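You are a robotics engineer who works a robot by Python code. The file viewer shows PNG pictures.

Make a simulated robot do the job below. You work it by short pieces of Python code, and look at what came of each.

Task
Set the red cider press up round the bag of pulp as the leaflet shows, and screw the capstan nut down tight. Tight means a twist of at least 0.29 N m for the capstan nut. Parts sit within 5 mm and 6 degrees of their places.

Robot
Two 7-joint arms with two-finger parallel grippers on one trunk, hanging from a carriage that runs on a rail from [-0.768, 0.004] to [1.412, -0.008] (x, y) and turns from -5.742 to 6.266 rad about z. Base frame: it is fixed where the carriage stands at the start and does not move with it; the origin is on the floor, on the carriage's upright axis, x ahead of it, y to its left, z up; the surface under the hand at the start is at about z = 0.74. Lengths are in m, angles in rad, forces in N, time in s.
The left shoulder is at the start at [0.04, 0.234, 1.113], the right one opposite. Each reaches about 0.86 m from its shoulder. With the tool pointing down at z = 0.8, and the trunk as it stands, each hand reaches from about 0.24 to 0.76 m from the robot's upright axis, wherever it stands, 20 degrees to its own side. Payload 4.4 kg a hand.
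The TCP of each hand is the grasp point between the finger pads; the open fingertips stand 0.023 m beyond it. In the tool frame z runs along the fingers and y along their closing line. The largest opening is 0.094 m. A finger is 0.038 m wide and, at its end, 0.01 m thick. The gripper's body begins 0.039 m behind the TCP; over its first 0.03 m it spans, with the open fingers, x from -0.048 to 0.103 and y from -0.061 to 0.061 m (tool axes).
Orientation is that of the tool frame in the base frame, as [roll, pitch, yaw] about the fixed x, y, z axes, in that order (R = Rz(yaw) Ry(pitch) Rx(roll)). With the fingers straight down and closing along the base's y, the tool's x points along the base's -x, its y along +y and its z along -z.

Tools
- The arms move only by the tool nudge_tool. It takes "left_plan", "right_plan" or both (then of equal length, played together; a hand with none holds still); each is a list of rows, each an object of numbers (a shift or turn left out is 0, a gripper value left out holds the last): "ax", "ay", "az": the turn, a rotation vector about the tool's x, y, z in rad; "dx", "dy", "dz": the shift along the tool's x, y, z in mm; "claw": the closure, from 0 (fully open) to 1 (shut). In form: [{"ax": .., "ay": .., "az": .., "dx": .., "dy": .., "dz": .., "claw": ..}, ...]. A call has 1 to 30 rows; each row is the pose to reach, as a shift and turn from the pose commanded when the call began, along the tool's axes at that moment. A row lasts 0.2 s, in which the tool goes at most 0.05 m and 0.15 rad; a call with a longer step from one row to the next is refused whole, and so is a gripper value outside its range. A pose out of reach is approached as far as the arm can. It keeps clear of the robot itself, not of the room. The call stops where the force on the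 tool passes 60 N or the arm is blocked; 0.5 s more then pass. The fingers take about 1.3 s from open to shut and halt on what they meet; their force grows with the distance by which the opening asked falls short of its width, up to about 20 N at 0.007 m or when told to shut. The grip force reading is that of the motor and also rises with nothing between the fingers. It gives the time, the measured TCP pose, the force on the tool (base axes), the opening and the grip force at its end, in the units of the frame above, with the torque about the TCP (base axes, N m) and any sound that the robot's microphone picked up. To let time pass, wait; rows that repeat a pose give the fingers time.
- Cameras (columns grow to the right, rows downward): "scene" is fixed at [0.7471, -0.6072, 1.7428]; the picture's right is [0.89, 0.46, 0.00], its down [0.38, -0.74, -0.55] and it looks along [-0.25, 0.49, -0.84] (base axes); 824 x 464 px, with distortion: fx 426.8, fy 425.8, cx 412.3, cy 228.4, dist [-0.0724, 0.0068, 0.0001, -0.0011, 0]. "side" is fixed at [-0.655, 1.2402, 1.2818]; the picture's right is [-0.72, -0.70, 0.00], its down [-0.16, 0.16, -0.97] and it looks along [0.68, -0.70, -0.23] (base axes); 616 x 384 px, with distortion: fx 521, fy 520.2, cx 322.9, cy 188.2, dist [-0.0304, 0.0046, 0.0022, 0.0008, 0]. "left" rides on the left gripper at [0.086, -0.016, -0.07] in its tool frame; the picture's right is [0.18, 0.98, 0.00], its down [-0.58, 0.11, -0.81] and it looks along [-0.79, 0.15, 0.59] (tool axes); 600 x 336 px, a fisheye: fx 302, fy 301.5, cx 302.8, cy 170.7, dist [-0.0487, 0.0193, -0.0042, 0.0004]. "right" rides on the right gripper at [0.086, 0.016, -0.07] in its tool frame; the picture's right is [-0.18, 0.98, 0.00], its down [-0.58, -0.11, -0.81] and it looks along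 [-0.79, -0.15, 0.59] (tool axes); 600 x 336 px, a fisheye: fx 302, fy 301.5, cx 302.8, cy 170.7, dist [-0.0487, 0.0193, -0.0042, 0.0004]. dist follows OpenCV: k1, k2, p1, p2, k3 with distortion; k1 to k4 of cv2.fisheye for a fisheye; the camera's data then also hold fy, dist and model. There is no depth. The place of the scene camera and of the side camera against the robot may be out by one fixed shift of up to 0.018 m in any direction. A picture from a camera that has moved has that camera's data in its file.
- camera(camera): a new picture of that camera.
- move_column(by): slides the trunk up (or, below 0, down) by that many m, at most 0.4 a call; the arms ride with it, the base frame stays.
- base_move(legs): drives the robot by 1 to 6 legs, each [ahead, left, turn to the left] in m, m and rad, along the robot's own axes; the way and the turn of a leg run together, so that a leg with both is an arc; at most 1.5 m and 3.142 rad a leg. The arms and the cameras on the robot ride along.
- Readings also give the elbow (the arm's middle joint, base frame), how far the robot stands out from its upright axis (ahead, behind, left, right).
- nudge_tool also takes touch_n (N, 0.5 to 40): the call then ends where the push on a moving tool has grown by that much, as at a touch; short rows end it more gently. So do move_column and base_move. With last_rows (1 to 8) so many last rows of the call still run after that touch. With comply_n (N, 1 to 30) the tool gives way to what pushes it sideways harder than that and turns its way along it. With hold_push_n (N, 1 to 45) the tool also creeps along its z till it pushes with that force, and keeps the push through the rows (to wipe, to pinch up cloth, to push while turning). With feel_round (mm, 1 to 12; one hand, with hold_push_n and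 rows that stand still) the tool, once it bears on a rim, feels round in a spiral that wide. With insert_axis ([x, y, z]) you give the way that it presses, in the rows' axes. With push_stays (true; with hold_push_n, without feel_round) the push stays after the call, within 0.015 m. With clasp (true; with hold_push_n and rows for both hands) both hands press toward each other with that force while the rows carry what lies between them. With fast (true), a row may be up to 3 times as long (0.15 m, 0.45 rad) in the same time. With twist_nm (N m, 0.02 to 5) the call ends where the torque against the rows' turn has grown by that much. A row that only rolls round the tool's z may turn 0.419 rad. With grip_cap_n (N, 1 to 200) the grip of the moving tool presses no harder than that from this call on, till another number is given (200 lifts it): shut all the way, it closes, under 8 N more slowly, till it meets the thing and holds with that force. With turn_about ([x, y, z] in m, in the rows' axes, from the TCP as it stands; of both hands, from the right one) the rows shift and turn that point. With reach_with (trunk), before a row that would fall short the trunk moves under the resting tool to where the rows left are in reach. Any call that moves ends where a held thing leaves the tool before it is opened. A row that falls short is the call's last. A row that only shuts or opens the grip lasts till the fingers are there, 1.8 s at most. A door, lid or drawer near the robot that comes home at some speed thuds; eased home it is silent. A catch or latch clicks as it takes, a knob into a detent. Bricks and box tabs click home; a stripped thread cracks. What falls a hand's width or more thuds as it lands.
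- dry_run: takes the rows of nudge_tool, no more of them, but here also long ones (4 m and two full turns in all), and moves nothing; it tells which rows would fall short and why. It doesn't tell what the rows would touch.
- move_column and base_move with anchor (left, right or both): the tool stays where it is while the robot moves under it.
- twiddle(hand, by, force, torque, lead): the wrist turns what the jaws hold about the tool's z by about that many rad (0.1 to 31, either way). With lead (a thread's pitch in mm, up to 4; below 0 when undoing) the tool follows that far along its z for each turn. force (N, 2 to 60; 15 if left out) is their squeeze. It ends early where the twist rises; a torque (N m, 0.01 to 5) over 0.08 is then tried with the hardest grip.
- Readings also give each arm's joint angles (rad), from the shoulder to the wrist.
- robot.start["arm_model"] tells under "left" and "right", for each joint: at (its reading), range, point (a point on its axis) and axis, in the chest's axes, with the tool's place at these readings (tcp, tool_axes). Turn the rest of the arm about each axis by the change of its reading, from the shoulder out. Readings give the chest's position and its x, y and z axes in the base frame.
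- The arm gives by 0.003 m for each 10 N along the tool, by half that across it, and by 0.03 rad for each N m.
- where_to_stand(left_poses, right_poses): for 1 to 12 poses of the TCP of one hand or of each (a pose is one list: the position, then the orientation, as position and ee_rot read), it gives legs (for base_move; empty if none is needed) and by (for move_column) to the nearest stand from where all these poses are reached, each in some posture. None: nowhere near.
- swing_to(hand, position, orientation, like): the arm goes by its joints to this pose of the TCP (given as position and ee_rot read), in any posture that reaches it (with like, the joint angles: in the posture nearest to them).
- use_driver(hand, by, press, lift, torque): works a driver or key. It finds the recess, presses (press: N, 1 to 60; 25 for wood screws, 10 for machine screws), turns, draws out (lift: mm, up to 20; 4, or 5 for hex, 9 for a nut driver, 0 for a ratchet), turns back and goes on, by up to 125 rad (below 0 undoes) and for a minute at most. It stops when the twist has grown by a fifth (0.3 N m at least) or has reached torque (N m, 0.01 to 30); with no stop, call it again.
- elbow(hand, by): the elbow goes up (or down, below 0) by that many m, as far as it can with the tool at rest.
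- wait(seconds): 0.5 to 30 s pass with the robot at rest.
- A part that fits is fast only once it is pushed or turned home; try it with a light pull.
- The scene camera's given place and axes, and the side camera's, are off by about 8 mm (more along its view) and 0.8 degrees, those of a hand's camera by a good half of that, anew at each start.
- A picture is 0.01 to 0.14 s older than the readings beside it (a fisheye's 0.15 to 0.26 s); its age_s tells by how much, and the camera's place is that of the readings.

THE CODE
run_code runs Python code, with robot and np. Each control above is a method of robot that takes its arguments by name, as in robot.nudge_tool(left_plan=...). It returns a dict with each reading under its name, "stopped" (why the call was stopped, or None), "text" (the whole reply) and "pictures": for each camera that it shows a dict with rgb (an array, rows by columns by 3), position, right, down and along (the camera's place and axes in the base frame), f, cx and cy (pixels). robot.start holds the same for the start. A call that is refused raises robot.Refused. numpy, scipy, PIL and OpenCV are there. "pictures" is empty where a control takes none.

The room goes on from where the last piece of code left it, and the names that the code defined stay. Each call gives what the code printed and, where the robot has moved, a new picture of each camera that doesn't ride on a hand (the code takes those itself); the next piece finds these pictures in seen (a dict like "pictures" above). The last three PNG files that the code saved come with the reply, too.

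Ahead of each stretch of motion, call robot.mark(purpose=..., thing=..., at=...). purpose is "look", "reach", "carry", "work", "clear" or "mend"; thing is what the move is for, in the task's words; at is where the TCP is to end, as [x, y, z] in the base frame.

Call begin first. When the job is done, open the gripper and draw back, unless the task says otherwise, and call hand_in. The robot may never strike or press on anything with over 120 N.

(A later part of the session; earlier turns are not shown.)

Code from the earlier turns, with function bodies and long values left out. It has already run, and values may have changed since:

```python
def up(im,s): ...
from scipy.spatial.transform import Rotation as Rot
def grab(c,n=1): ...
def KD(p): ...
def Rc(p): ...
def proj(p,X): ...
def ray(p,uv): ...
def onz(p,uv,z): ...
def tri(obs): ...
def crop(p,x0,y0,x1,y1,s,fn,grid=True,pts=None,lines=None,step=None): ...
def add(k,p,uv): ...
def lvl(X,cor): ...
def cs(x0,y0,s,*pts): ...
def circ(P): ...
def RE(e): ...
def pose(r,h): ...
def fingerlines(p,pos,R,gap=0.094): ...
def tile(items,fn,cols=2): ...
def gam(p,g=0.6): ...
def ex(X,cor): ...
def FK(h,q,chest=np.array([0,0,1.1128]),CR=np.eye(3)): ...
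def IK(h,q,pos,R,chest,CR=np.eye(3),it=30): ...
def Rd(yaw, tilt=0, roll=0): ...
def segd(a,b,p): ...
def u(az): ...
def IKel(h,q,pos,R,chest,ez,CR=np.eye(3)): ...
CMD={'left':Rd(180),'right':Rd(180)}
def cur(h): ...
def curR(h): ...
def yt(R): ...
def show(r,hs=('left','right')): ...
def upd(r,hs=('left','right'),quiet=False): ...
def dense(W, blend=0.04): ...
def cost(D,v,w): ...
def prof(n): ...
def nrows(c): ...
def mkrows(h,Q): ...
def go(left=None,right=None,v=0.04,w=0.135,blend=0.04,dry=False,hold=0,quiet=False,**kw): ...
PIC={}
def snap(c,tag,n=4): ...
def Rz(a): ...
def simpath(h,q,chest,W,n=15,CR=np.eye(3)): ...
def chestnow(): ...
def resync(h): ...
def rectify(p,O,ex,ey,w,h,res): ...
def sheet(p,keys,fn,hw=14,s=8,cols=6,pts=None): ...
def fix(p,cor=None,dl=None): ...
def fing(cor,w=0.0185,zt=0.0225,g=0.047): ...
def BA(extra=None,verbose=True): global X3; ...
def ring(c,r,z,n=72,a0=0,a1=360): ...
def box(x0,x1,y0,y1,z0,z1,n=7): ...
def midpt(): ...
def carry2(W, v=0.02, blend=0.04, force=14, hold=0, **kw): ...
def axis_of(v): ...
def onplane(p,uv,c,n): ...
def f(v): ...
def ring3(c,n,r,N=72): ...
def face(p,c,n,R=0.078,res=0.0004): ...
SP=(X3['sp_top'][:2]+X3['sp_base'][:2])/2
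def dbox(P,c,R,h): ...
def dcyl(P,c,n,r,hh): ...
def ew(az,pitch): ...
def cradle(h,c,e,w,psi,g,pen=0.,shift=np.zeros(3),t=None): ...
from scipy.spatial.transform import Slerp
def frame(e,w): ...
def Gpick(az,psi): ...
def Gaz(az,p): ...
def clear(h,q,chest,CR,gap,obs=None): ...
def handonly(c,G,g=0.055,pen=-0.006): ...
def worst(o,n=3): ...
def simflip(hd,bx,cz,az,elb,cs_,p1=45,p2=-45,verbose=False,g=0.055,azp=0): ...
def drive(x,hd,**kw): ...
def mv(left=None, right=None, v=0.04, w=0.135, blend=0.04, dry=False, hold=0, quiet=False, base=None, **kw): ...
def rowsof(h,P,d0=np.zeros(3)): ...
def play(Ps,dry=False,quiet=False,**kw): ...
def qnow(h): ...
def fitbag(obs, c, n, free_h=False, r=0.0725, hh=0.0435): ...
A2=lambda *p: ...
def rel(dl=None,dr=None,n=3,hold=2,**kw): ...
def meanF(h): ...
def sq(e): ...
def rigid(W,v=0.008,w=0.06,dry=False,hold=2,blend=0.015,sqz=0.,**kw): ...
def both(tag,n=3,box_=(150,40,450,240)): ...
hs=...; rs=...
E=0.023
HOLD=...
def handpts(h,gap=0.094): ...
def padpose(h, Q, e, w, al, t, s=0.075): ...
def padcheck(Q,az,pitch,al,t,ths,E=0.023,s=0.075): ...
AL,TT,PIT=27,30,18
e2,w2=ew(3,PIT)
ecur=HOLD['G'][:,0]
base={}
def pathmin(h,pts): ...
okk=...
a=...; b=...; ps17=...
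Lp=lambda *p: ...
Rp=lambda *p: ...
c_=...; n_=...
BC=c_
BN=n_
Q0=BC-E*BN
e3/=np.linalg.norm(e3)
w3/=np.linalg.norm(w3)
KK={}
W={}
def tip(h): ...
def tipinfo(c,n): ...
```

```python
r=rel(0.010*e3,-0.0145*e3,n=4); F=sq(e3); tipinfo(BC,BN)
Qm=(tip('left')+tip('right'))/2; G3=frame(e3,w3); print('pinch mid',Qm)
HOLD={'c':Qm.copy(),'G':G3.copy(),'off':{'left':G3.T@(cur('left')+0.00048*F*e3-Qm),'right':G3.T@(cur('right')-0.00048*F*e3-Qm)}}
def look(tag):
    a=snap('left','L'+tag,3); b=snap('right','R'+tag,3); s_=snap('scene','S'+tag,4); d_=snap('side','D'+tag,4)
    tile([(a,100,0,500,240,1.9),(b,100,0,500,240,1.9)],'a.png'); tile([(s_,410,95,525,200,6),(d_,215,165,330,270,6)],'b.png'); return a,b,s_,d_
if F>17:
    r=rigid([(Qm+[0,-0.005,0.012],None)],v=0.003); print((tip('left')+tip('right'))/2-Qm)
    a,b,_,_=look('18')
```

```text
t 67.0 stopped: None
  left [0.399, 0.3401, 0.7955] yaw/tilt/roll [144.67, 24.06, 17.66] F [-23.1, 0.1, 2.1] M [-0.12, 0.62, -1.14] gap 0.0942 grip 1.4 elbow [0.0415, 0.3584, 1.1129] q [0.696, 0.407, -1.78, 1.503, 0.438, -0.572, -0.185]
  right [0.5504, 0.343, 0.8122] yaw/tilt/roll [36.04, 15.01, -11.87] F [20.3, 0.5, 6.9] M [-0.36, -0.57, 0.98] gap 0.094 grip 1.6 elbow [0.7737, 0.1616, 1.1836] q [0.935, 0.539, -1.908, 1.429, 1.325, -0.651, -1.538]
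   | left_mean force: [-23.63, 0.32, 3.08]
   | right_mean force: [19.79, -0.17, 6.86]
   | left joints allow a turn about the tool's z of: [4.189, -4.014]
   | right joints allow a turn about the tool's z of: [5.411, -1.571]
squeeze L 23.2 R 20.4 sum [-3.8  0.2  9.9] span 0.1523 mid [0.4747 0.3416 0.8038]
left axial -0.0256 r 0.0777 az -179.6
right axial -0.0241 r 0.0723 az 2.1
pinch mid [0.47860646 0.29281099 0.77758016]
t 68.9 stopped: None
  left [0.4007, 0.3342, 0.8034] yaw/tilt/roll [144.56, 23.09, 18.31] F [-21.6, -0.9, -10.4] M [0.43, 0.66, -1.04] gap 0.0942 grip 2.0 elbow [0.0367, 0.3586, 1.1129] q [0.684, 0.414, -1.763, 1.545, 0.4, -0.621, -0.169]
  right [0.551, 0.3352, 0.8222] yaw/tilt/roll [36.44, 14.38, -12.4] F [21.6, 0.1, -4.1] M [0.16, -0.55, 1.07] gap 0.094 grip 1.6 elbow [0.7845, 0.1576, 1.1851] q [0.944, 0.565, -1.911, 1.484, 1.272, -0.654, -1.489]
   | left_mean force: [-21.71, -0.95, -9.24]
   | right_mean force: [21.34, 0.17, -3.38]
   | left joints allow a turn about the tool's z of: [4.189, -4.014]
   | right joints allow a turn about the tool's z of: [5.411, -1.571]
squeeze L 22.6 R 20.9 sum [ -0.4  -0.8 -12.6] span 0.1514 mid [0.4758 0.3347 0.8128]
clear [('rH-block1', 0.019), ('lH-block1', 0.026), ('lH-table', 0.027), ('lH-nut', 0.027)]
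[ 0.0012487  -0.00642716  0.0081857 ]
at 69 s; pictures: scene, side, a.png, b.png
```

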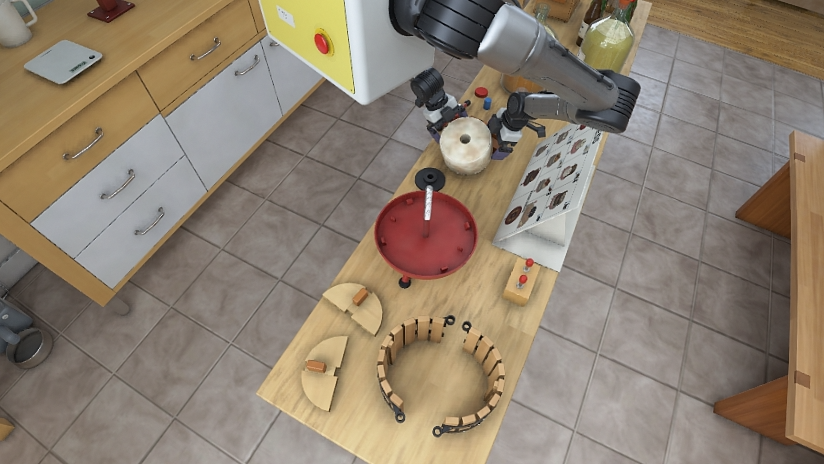

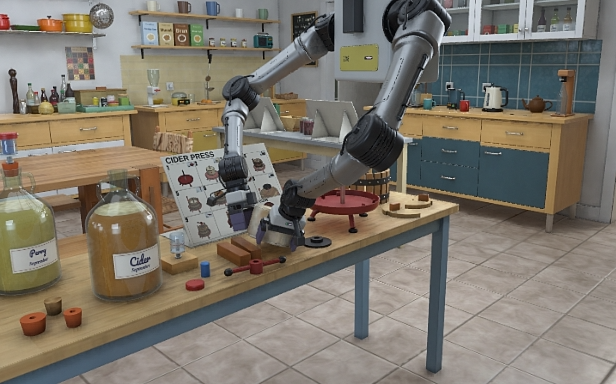

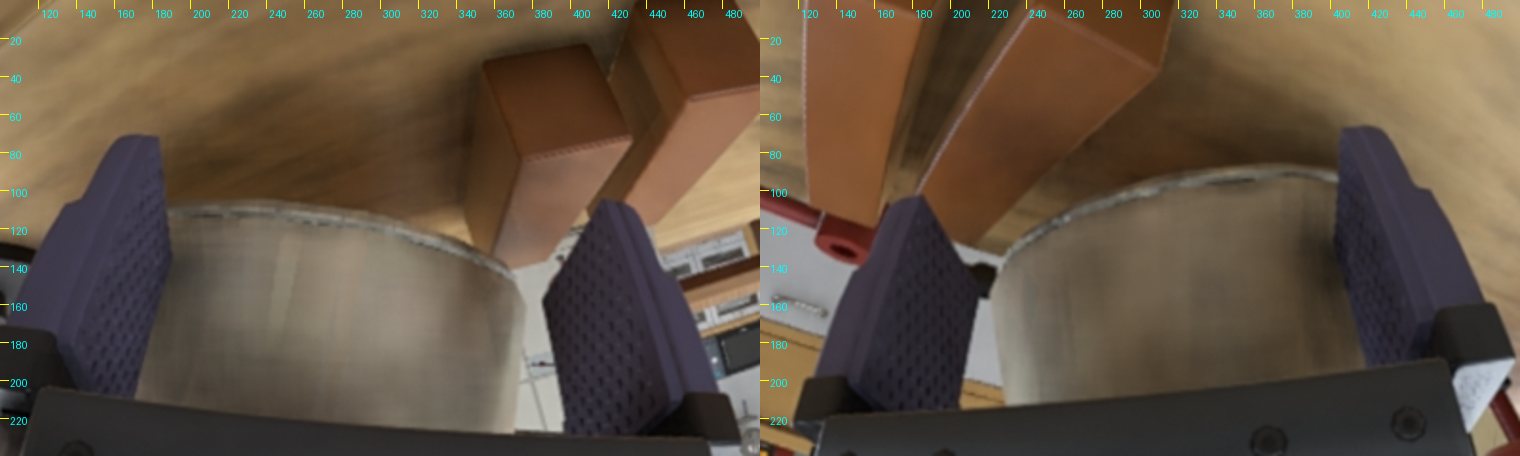

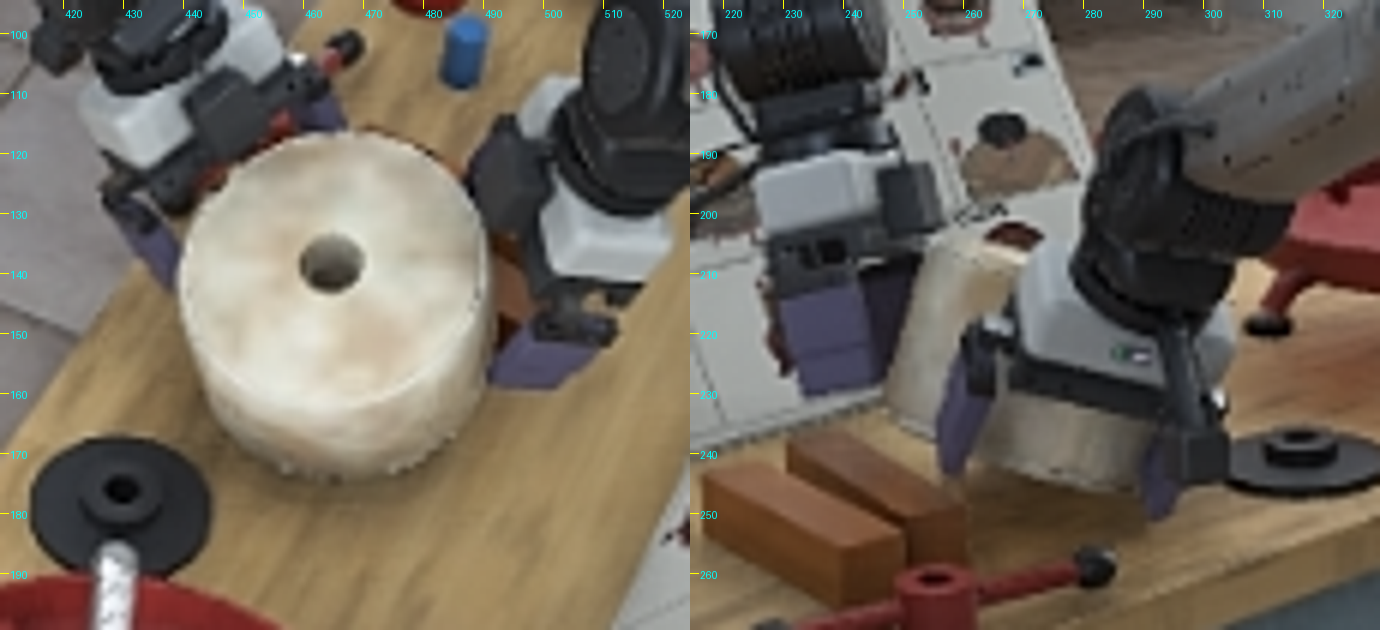

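```python
r=rigid([([0.481,0.276,0.803],Gaz(2,18)),([0.484,0.269,0.814],Gaz(3,18))],v=0.003,w=0.02,blend=0.008,sqz=0.0015)
print((tip('left')+tip('right'))/2, tip('right')-tip('left'))
a,b,_,_=look('19')
```

```text
t 72.0 stopped: None
  left [0.4067, 0.3125, 0.8359] yaw/tilt/roll [146.85, 18.56, 15.38] F [-26.0, -1.9, -3.4] M [0.16, 0.79, -1.28] gap 0.0942 grip 1.6 elbow [0.0492, 0.3636, 1.1123] q [0.714, 0.4, -1.759, 1.679, 0.436, -0.853, -0.133]
  right [0.5575, 0.3193, 0.8406] yaw/tilt/roll [38.9, 19.08, -15.17] F [25.8, -0.4, -5.0] M [0.25, -0.7, 1.28] gap 0.094 grip 1.4 elbow [0.8048, 0.1395, 1.1997] q [0.956, 0.642, -1.904, 1.557, 1.41, -0.621, -1.637]
   | left_mean force: [-27.33, -2.13, -3.74]
   | right_mean force: [25.59, -0.36, -5.08]
   | left joints allow a turn about the tool's z of: [4.014, -3.84]
   | right joints allow a turn about the tool's z of: [4.712, -1.396]
squeeze L 27.4 R 25.5 sum [-1.7 -2.5 -8.8] span 0.1509 mid [0.4821 0.3159 0.8382]
clear [('rH-block1', 0.041), ('rH-leaflet', 0.043), ('lH-block1', 0.052), ('lH-nut', 0.059)]
[0.48448051 0.26747896 0.81120409] [0.14941257 0.00652407 0.00507189]
at 72 s; pictures: scene, side, a.png, b.png
```

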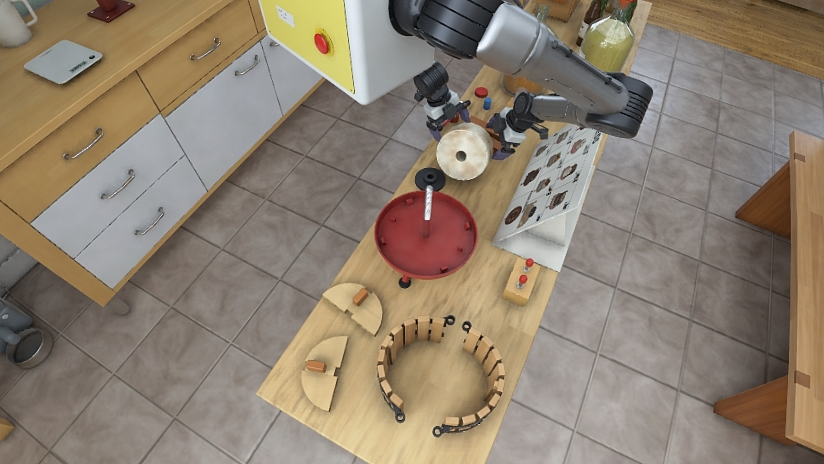

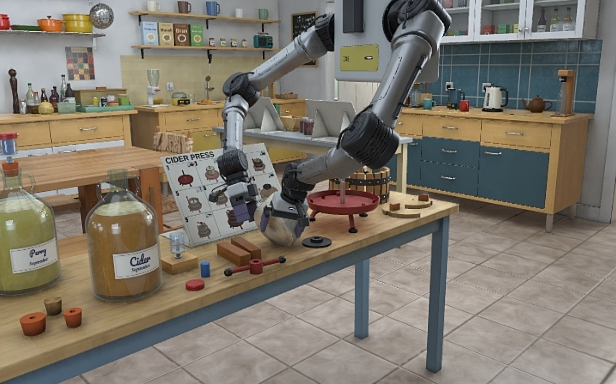

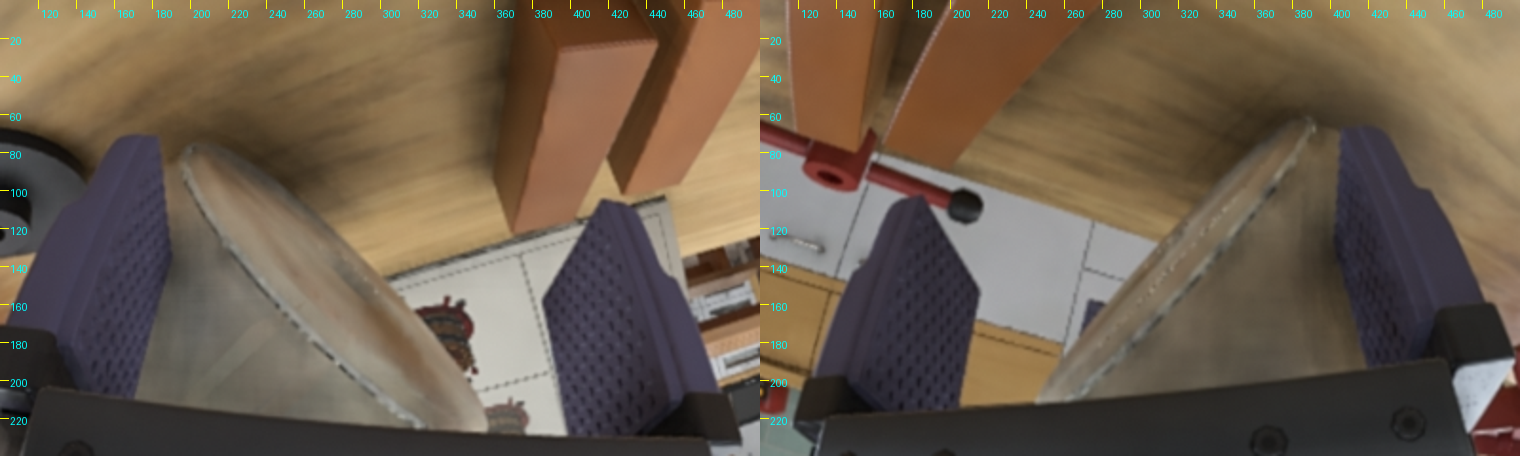

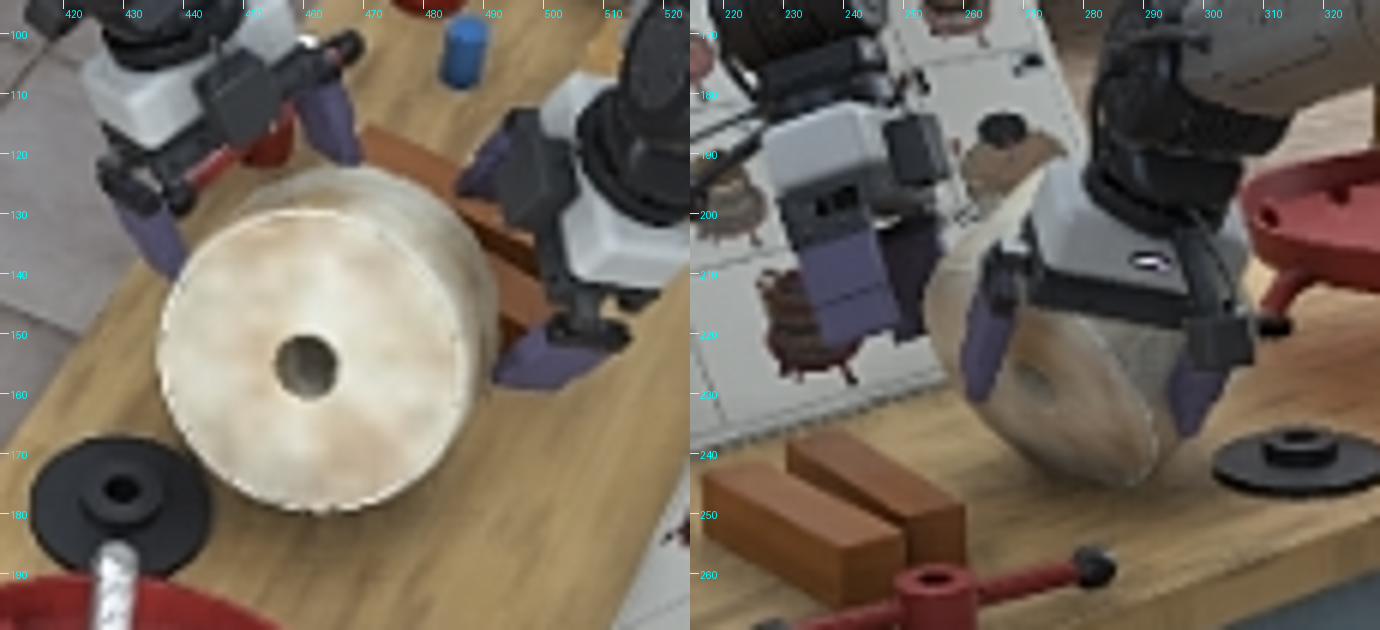

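```python
s19=PIC['S19']
c_,n_,_,_=fitbag([(a,-1,Lp((186,170),(215,230),(260,285),(330,355),(410,420))),(b,-1,Rp((1310,125),(1280,177),(1220,245),(1150,320),(1080,390))),
 (s19,1,np.array(cs(410,95,6,(310,213),(220,240),(163,330),(180,430),(250,498),(330,512),(410,478),(462,380),(440,280),(380,228))))],np.array([.485,.245,.826]),np.array([0,-.85,.53]),r=0.073,hh=0.0435)
print(np.degrees(np.arccos(n_[2]))); tipinfo(c_,n_)
ok=all(abs((tip(h)-c_)@n_)<0.034 for h in ('left','right'))
if ok:
    r=rigid([([0.486,0.268,0.826],None)],v=0.002,hold=3)
    print((tip('left')+tip('right'))/2, tip('right')-tip('left'))
    a,b,_,_=look('20')
```

```text
centre [0.4894 0.2397 0.8263] axis [ 0.0808 -0.8976  0.4333] r,hh [0.073  0.0435] rms 0.77
64.32304312674427
left axial -0.0361 r 0.0772 az -174.2
right axial -0.0277 r 0.0723 az 4.9
at 72 s; pictures: none, as the robot has not moved
```

```python
r=rigid([([0.486,0.268,0.826],None)],v=0.002,hold=3)
print((tip('left')+tip('right'))/2, tip('right')-tip('left'))
a,b,_,_=look('20')
```

```text
t 74.3 stopped: None
  left [0.4094, 0.3134, 0.8473] yaw/tilt/roll [146.85, 18.33, 15.57] F [-27.1, -1.4, -5.7] M [0.3, 0.75, -1.29] gap 0.0942 grip 1.0 elbow [0.0519, 0.3734, 1.1229] q [0.74, 0.4, -1.772, 1.71, 0.443, -0.878, -0.113]
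  right [0.5593, 0.3174, 0.8541] yaw/tilt/roll [39.08, 18.91, -15.08] F [26.8, 0.5, -6.0] M [0.23, -0.76, 1.36] gap 0.0941 grip 1.1 elbow [0.8073, 0.1388, 1.2066] q [0.976, 0.665, -1.904, 1.6, 1.393, -0.639, -1.611]
   | left_mean force: [-27.6, -1.58, -5.85]
   | right_mean force: [27.61, -0.19, -4.55]
   | left joints allow a turn about the tool's z of: [4.014, -3.84]
   | right joints allow a turn about the tool's z of: [4.712, -1.396]
squeeze L 27.6 R 27.6 sum [  0.   -1.8 -10.4] span 0.1499 mid [0.4844 0.3154 0.8507]
clear [('rH-leaflet', 0.048), ('rH-block1', 0.053), ('lH-block1', 0.061), ('lH-nut', 0.067)]
[0.48686482 0.26705184 0.82353423] [0.14878768 0.00361406 0.0073839 ]
at 74 s; pictures: scene, side, a.png, b.png
```

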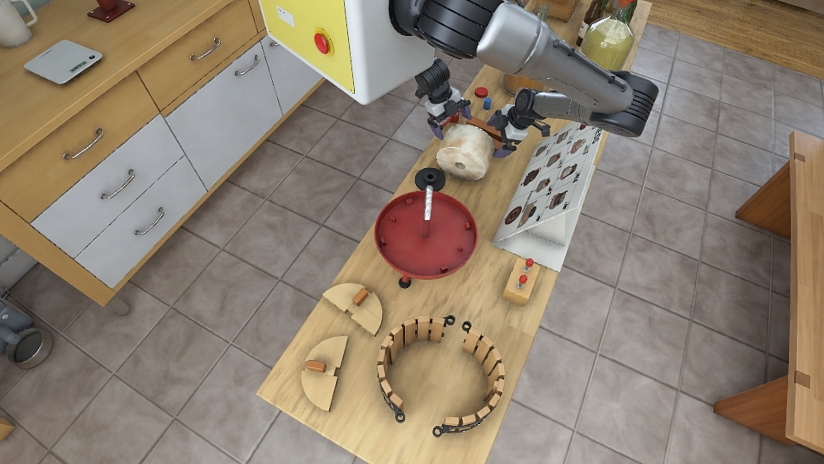

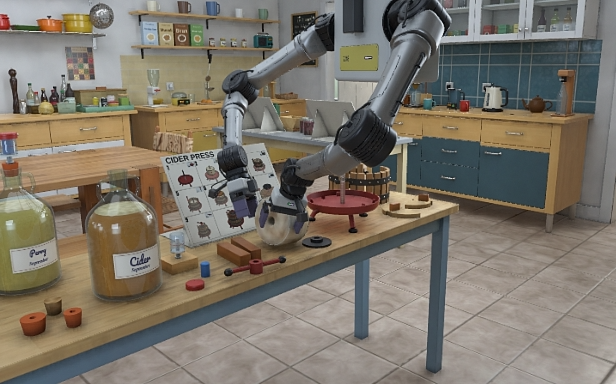

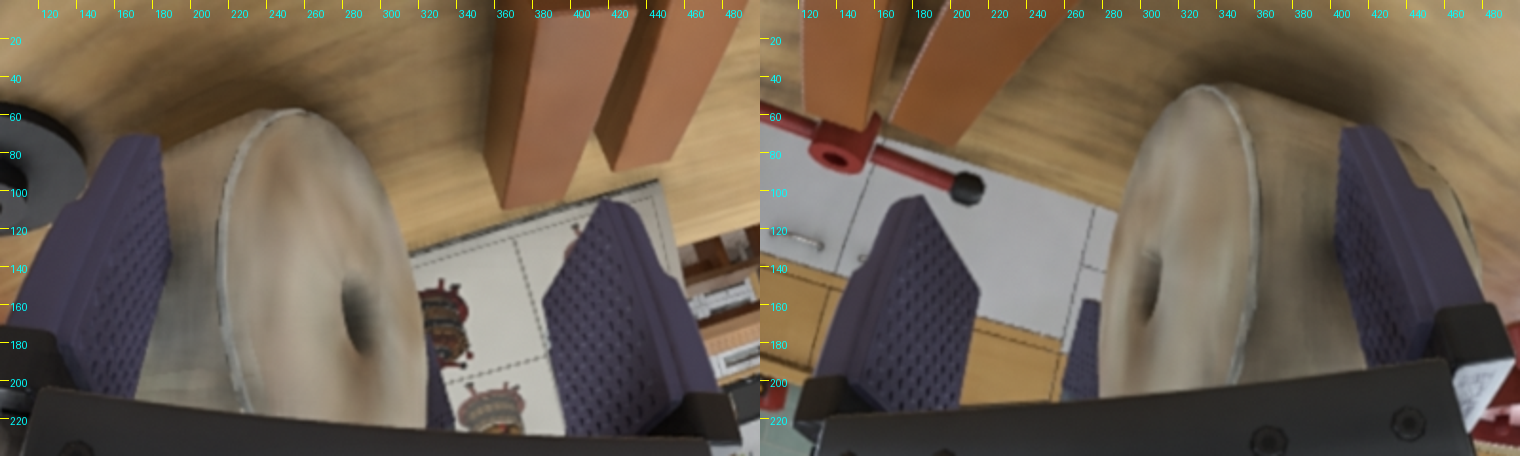

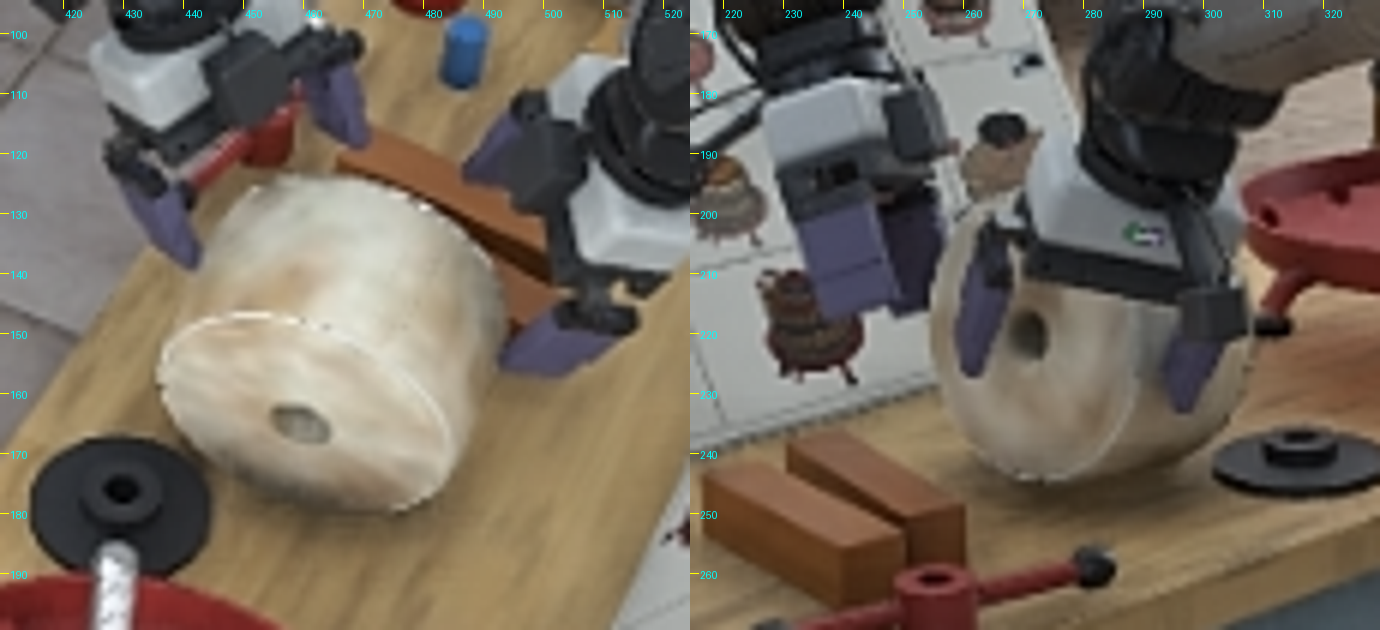

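```python
r=rigid([([0.490,0.250,0.846],None),([0.492,0.243,0.857],None)],v=0.003,blend=0.008,hold=5)
print((tip('left')+tip('right'))/2, tip('right')-tip('left'))
a,b,_,_=look('21')
```

```text
t 78.6 stopped: None
  left [0.4153, 0.2855, 0.8792] yaw/tilt/roll [146.56, 18.22, 15.68] F [-27.9, -1.0, -7.1] M [0.34, 0.8, -1.33] gap 0.0942 grip 1.3 elbow [0.0531, 0.3716, 1.1188] q [0.731, 0.394, -1.756, 1.833, 0.408, -1.004, -0.063]
  right [0.5661, 0.2915, 0.8851] yaw/tilt/roll [39.13, 18.85, -15.19] F [27.6, 0.5, -7.9] M [0.36, -0.7, 1.37] gap 0.094 grip 1.3 elbow [0.8325, 0.1159, 1.226] q [1.002, 0.757, -1.908, 1.759, 1.304, -0.663, -1.515]
   | left_mean force: [-27.74, -0.95, -8.23]
   | right_mean force: [27.57, 1.27, -6.78]
   | left joints allow a turn about the tool's z of: [4.014, -3.84]
   | right joints allow a turn about the tool's z of: [4.712, -1.571]
squeeze L 27.8 R 27.6 sum [ -0.2   0.3 -15. ] span 0.1509 mid [0.4907 0.2885 0.8822]
clear [('rH-leaflet', 0.059), ('rH-block1', 0.092), ('lH-block1', 0.093), ('rA-leaflet', 0.101)]
[0.49310388 0.24021093 0.85486735] [0.14992131 0.0056103  0.00651233]
at 79 s; pictures: scene, side, a.png, b.png
```

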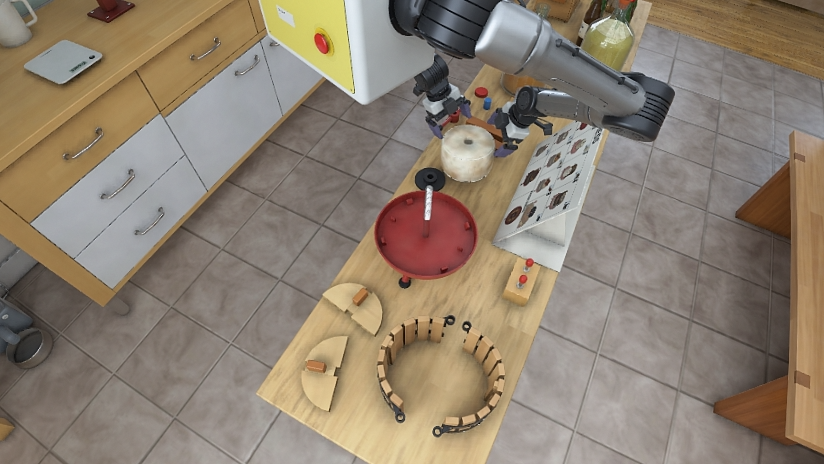

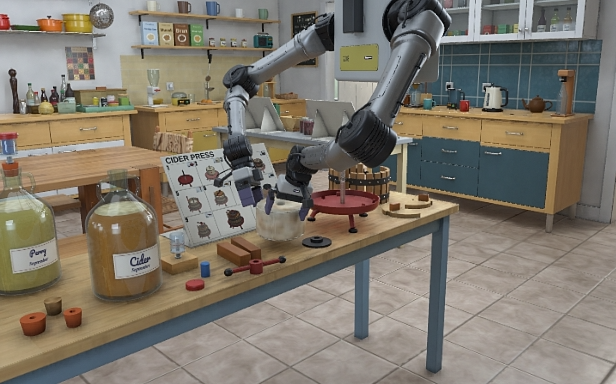

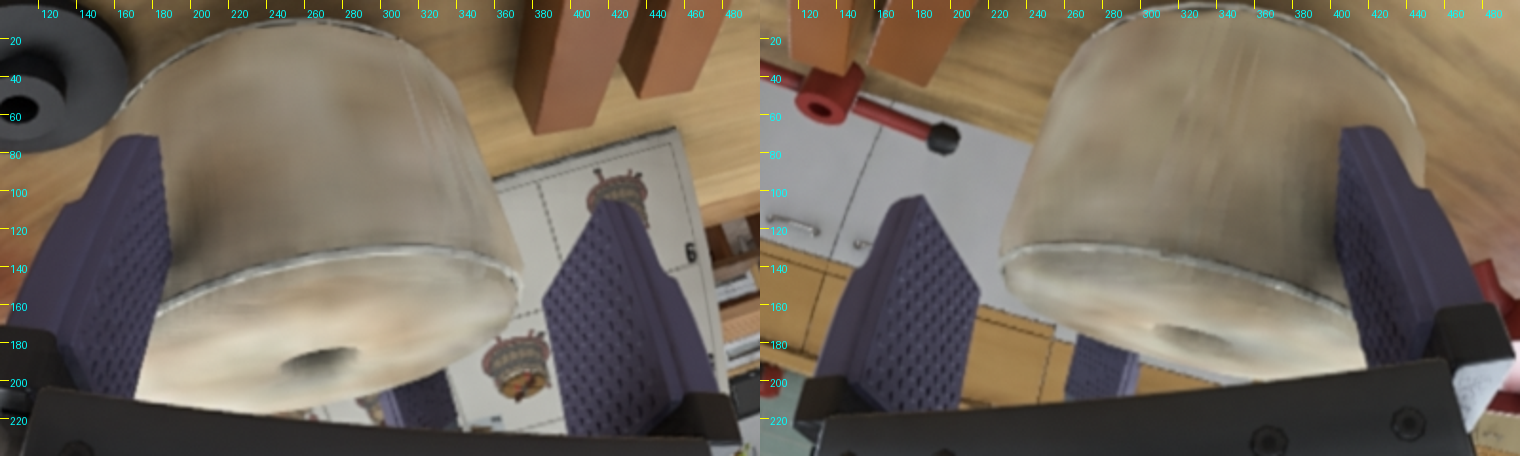

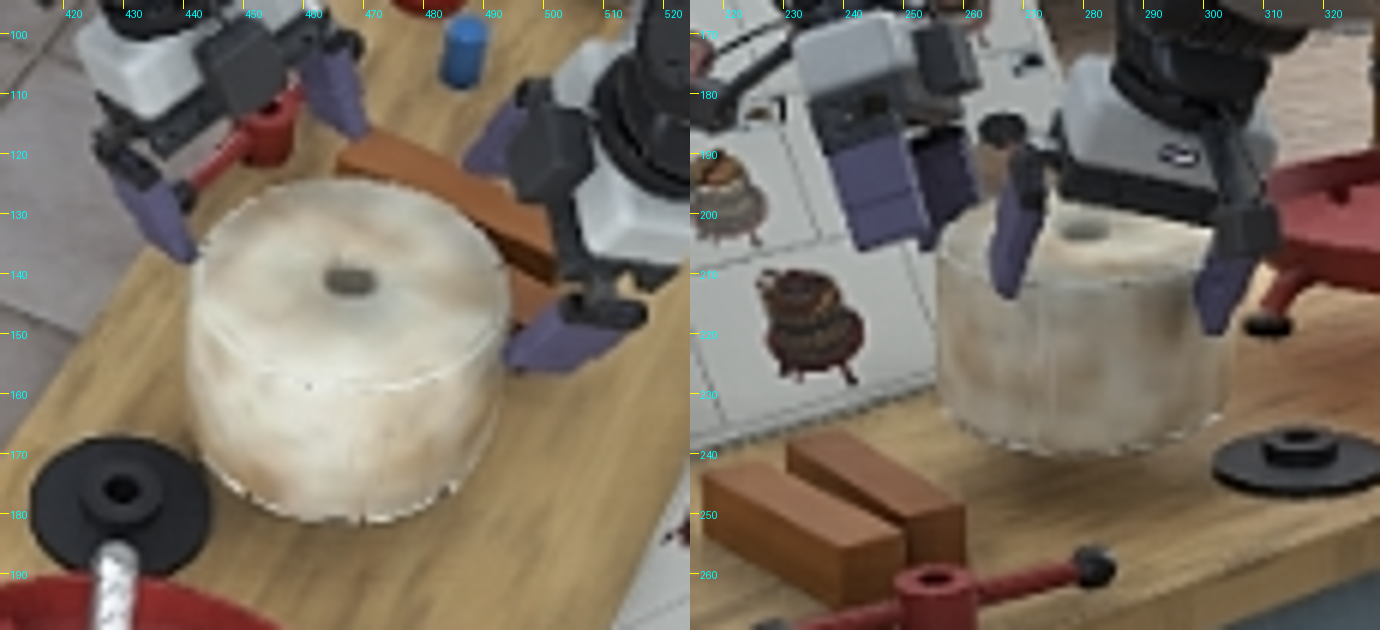

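```python
Lp=lambda *p:np.array(cs(100,0,1.9,*p)); Rp=lambda *p:np.array(cs(100,0,1.9,*[(x-760,y) for x,y in p]))
s21=PIC['S21']; d21=PIC['D21']
obs=[(a,-1,Lp((135,95),(190,53),(260,26),(330,22),(400,45))),(a,1,Lp((165,310),(230,279),(320,255),(410,248),(480,256),(519,277),(490,340))),
 (b,-1,Rp((1120,20),(1200,4),(1280,13),(1350,48),(1400,103))),(b,1,Rp((1008,258),(1060,248),(1150,251),(1250,273),(1335,305))),
 (s21,1,np.array(cs(410,95,6,(350,179),(250,198),(200,250),(220,340),(300,383),(390,388),(470,355),(508,290),(470,220)))),(s21,-1,np.array(cs(410,95,6,(250,492),(300,516),(360,521),(420,508),(455,485)))),
 (d21,-1,np.array(cs(215,165,6,(970-690,432),(1040-690,447),(1110-690,447),(1180-690,435))))]
c_,n_,_,_=fitbag(obs,np.array([.493,.238,.826]),np.array([0,0.05,1.]),r=0.073,hh=0.0435)
print('tilt',np.degrees(np.arccos(n_[2]))); tipinfo(c_,n_)
for sub in (obs[:2],obs[2:4],obs[4:]): fitbag(sub,c_,n_,r=0.073,hh=0.0435)
tile([crop(p,100,0,500,240,1.9,'t.jpg',lines=[proj(fix(p),ring3(c_+k*0.0435*n_,n_,.073)) for k in (1,-1)]) for p in (a,b)],'a.png')
```

```text
centre [0.4964 0.2407 0.8216] axis [-0.0516  0.0348  0.9981] r,hh [0.0729 0.0432] rms 0.93
tilt 3.5651402117693287
left axial 0.0339 r 0.0767 az -176.7
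right axial 0.0329 r 0.0735 az 0.9
centre [0.4958 0.2407 0.8235] axis [-0.0709  0.049   0.9963] r,hh [0.073  0.0435] rms 0.46
centre [0.4998 0.2443 0.8292] axis [0.0231 0.0472 0.9986] r,hh [0.073  0.0435] rms 0.54
centre [0.4964 0.24   0.8214] axis [-0.0639  0.0202  0.9978] r,hh [0.073  0.0435] rms 0.22
at 79 s; pictures: a.png
```

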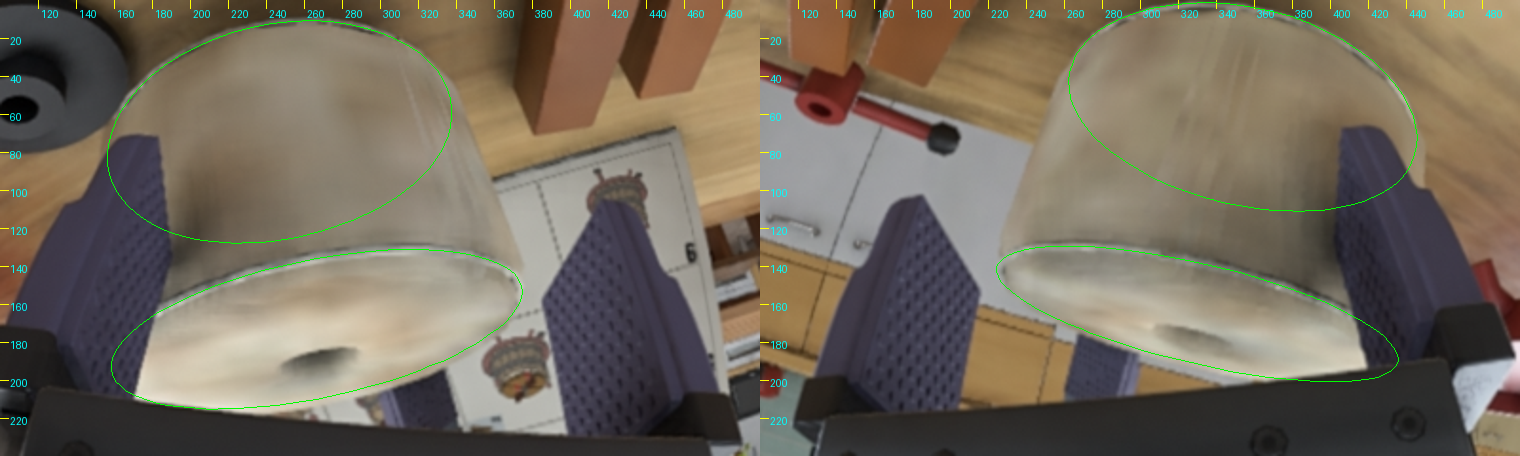

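```python
robot.mark(purpose='carry',thing='bag of pulp',at=[0.585,-0.11,0.915])
Rl=Rot.from_rotvec([0.02,0.052,0]).as_matrix()
r=rigid([(HOLD['c']+[0,0,0.012],Rl@HOLD['G'])],v=0.003,w=0.015,hold=0)
r=upd(robot.move_column(by=0.06)); sq(HOLD['G'][:,0])
a2=snap('left','L22',3); b2=snap('right','R22',3)
tile([(PIC['L21'],160,110,240,190,5),(a2,160,110,240,190,5),(PIC['R21'],360,105,440,185,5),(b2,360,105,440,185,5)],'a.png',4)
print(r['trunk travel left (down, up)'],tip('right')-tip('left'))
```

```text
t 80.1 stopped: None
  left [0.4175, 0.2867, 0.8963] yaw/tilt/roll [147.02, 15.24, 14.84] F [-27.1, -1.0, -6.8] M [0.29, 0.78, -1.32] gap 0.0942 grip 1.6 elbow [0.0614, 0.3773, 1.1274] q [0.761, 0.379, -1.751, 1.871, 0.449, -1.103, -0.065]
  right [0.5666, 0.2916, 0.8914] yaw/tilt/roll [40.39, 20.11, -17.59] F [28.8, 1.3, -7.8] M [0.42, -0.78, 1.37] gap 0.0941 grip 1.8 elbow [0.8353, 0.1092, 1.2298] q [1.002, 0.784, -1.894, 1.772, 1.367, -0.637, -1.59]
   | left joints allow a turn about the tool's z of: [4.014, -3.84]
   | right joints allow a turn about the tool's z of: [4.712, -1.396]
squeeze L 26.7 R 29.2 sum [  1.7   0.3 -14.6] span 0.1492 mid [0.492  0.2892 0.8938]
clear [('rH-leaflet', 0.058), ('rH-block1', 0.098), ('rA-leaflet', 0.099), ('lH-block1', 0.109)]
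t 81.4 stopped: None
  left [0.4167, 0.2863, 0.9561] yaw/tilt/roll [147.25, 15.3, 14.89] F [-28.5, -0.7, -6.7] M [0.28, 0.8, -1.34] gap 0.0942 grip 1.4 elbow [0.0633, 0.3775, 1.1857] q [0.768, 0.379, -1.758, 1.874, 0.449, -1.101, -0.054]
  right [0.567, 0.2916, 0.9516] yaw/tilt/roll [40.39, 20.34, -17.45] F [27.4, 1.2, -7.6] M [0.39, -0.76, 1.34] gap 0.0941 grip 1.8 elbow [0.8355, 0.1111, 1.2893] q [1.011, 0.782, -1.908, 1.772, 1.368, -0.628, -1.587]
squeeze L 28.1 R 27.8 sum [ -1.1   0.5 -14.3] span 0.1504 mid [0.4918 0.289  0.9538]
[-0.587, 0.183] [ 0.14962379  0.00499086 -0.00400498]
at 81 s; pictures: scene, side, a.png
```

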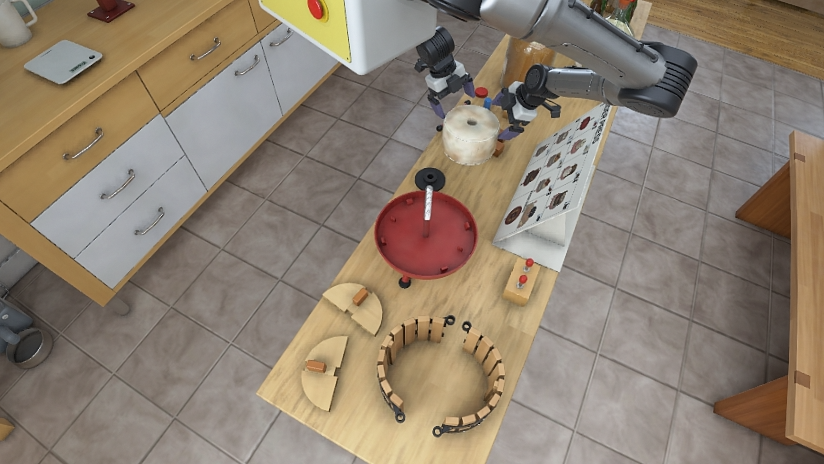

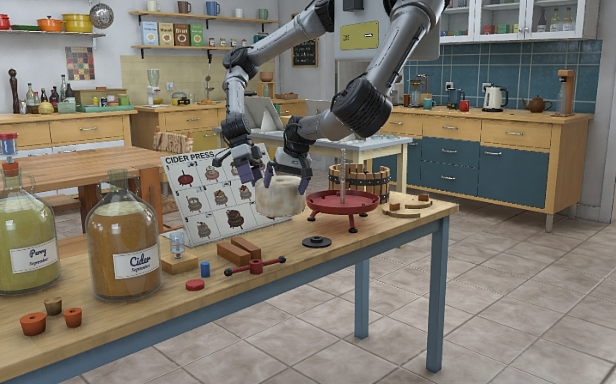

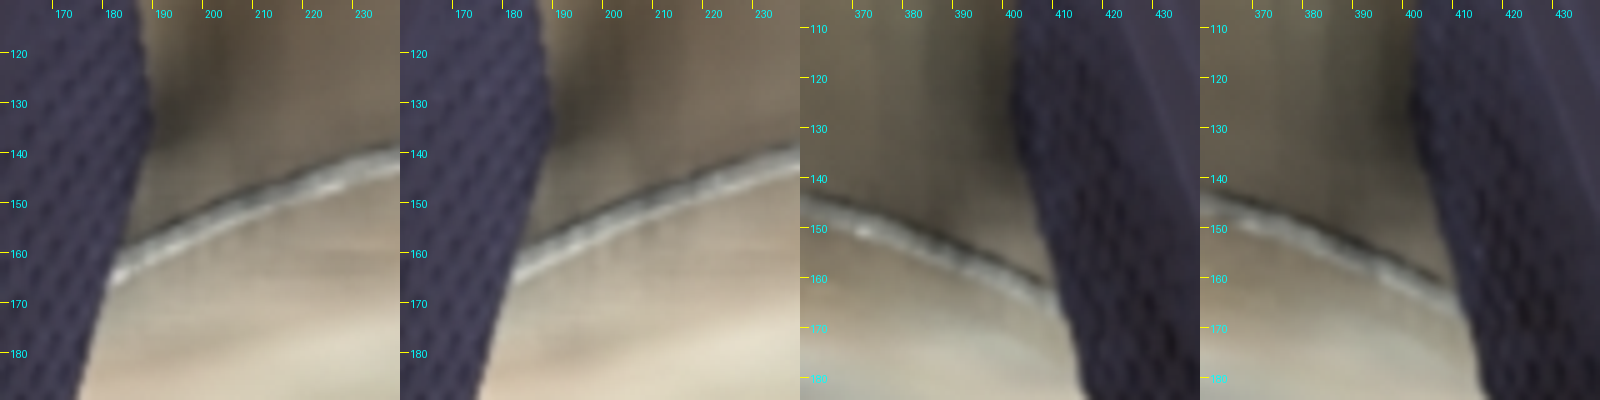

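```python
r=upd(robot.move_column(by=0.175)); F=sq(HOLD['G'][:,0])
def pinch(): return (tip('left')+tip('right'))/2
if meanF('left')[2]+meanF('right')[2]<-11:
    ch,CR=chestnow(); h0=np.degrees(np.arctan2(CR[1,0],CR[0,0])); bc=pinch()[:2]+[0.002,0.0]; d=bc-ch[:2]; rho=np.linalg.norm(d); rel_=np.degrees(np.arctan2(d[1],d[0]))-h0
    bx=SP[0]-np.sqrt(rho**2-(SP[1]+0.001)**2); hd=np.degrees(np.arctan2(SP[1]+0.001,SP[0]-bx))-rel_; print(rho,bx,hd)
    r=drive(bx,hd); ch2,CR2=chestnow(); HOLD['G']=CR2@CR.T@HOLD['G']; HOLD['c']=ch2+CR2@CR.T@(HOLD['c']+[0,0,0.235]-ch)
    sq(HOLD['G'][:,0]); print('pinch',pinch(),HOLD['c'],SP)
    a=snap('left','L23',4); b=snap('right','R23',4); s_=snap('scene','S23',6); d_=snap('side','D23',6)
    tile([(a,100,0,500,240,1.9),(b,100,0,500,240,1.9)],'a.png'); tile([(s_,370,110,490,260,5),(d_,290,70,410,220,5)],'b.png')
```

```text
t 84.1 stopped: None
  left [0.4183, 0.2854, 1.1312] yaw/tilt/roll [147.25, 15.3, 14.78] F [-27.7, -1.3, -6.7] M [0.29, 0.81, -1.34] gap 0.0942 grip 1.7 elbow [0.0608, 0.3804, 1.3603] q [0.771, 0.379, -1.758, 1.878, 0.452, -1.103, -0.054]
  right [0.5656, 0.2917, 1.1269] yaw/tilt/roll [40.39, 20.34, -17.45] F [27.4, 1.0, -8.1] M [0.39, -0.79, 1.36] gap 0.0941 grip 1.2 elbow [0.8363, 0.1108, 1.462] q [1.016, 0.784, -1.909, 1.778, 1.368, -0.632, -1.585]
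squeeze L 27.4 R 27.8 sum [ -0.3  -0.3 -14.8] span 0.1475 mid [0.492  0.2885 1.129 ]
0.3143989878412951 0.2025770332050692 9.943036108996434
leg [-0.0732  0.0638] -1.0751
t 97.9 stopped: None
  left [0.5172, 0.0213, 1.1314] yaw/tilt/roll [84.0, 15.3, 14.83] F [-12.8, 24.5, -7.1] M [0.85, 0.11, -1.33] gap 0.0942 grip 1.5 elbow [0.4411, 0.3823, 1.3632] q [0.771, 0.379, -1.759, 1.878, 0.452, -1.105, -0.054]
  right [0.5897, -0.1084, 1.1268] yaw/tilt/roll [-22.86, 20.34, -17.99] F [13.9, -24.7, -8.2] M [-0.51, -0.75, 1.36] gap 0.0941 grip 1.7 elbow [0.5483, -0.4365, 1.4636] q [1.012, 0.787, -1.906, 1.778, 1.372, -0.623, -1.588]
chest [ 2.0550e-01 -1.5000e-03  1.6233e+00] 8.46
squeeze L 27.2 R 28.7 sum [  1.1  -0.2 -15.3] span 0.1486 mid [ 0.5534 -0.0436  1.1291]
pinch [ 0.51129192 -0.06609779  1.10088076] [ 0.51298738 -0.06618715  1.1037172 ] [ 0.51104777 -0.0617662 ]
at 98 s; pictures: scene, side, a.png, b.png
```

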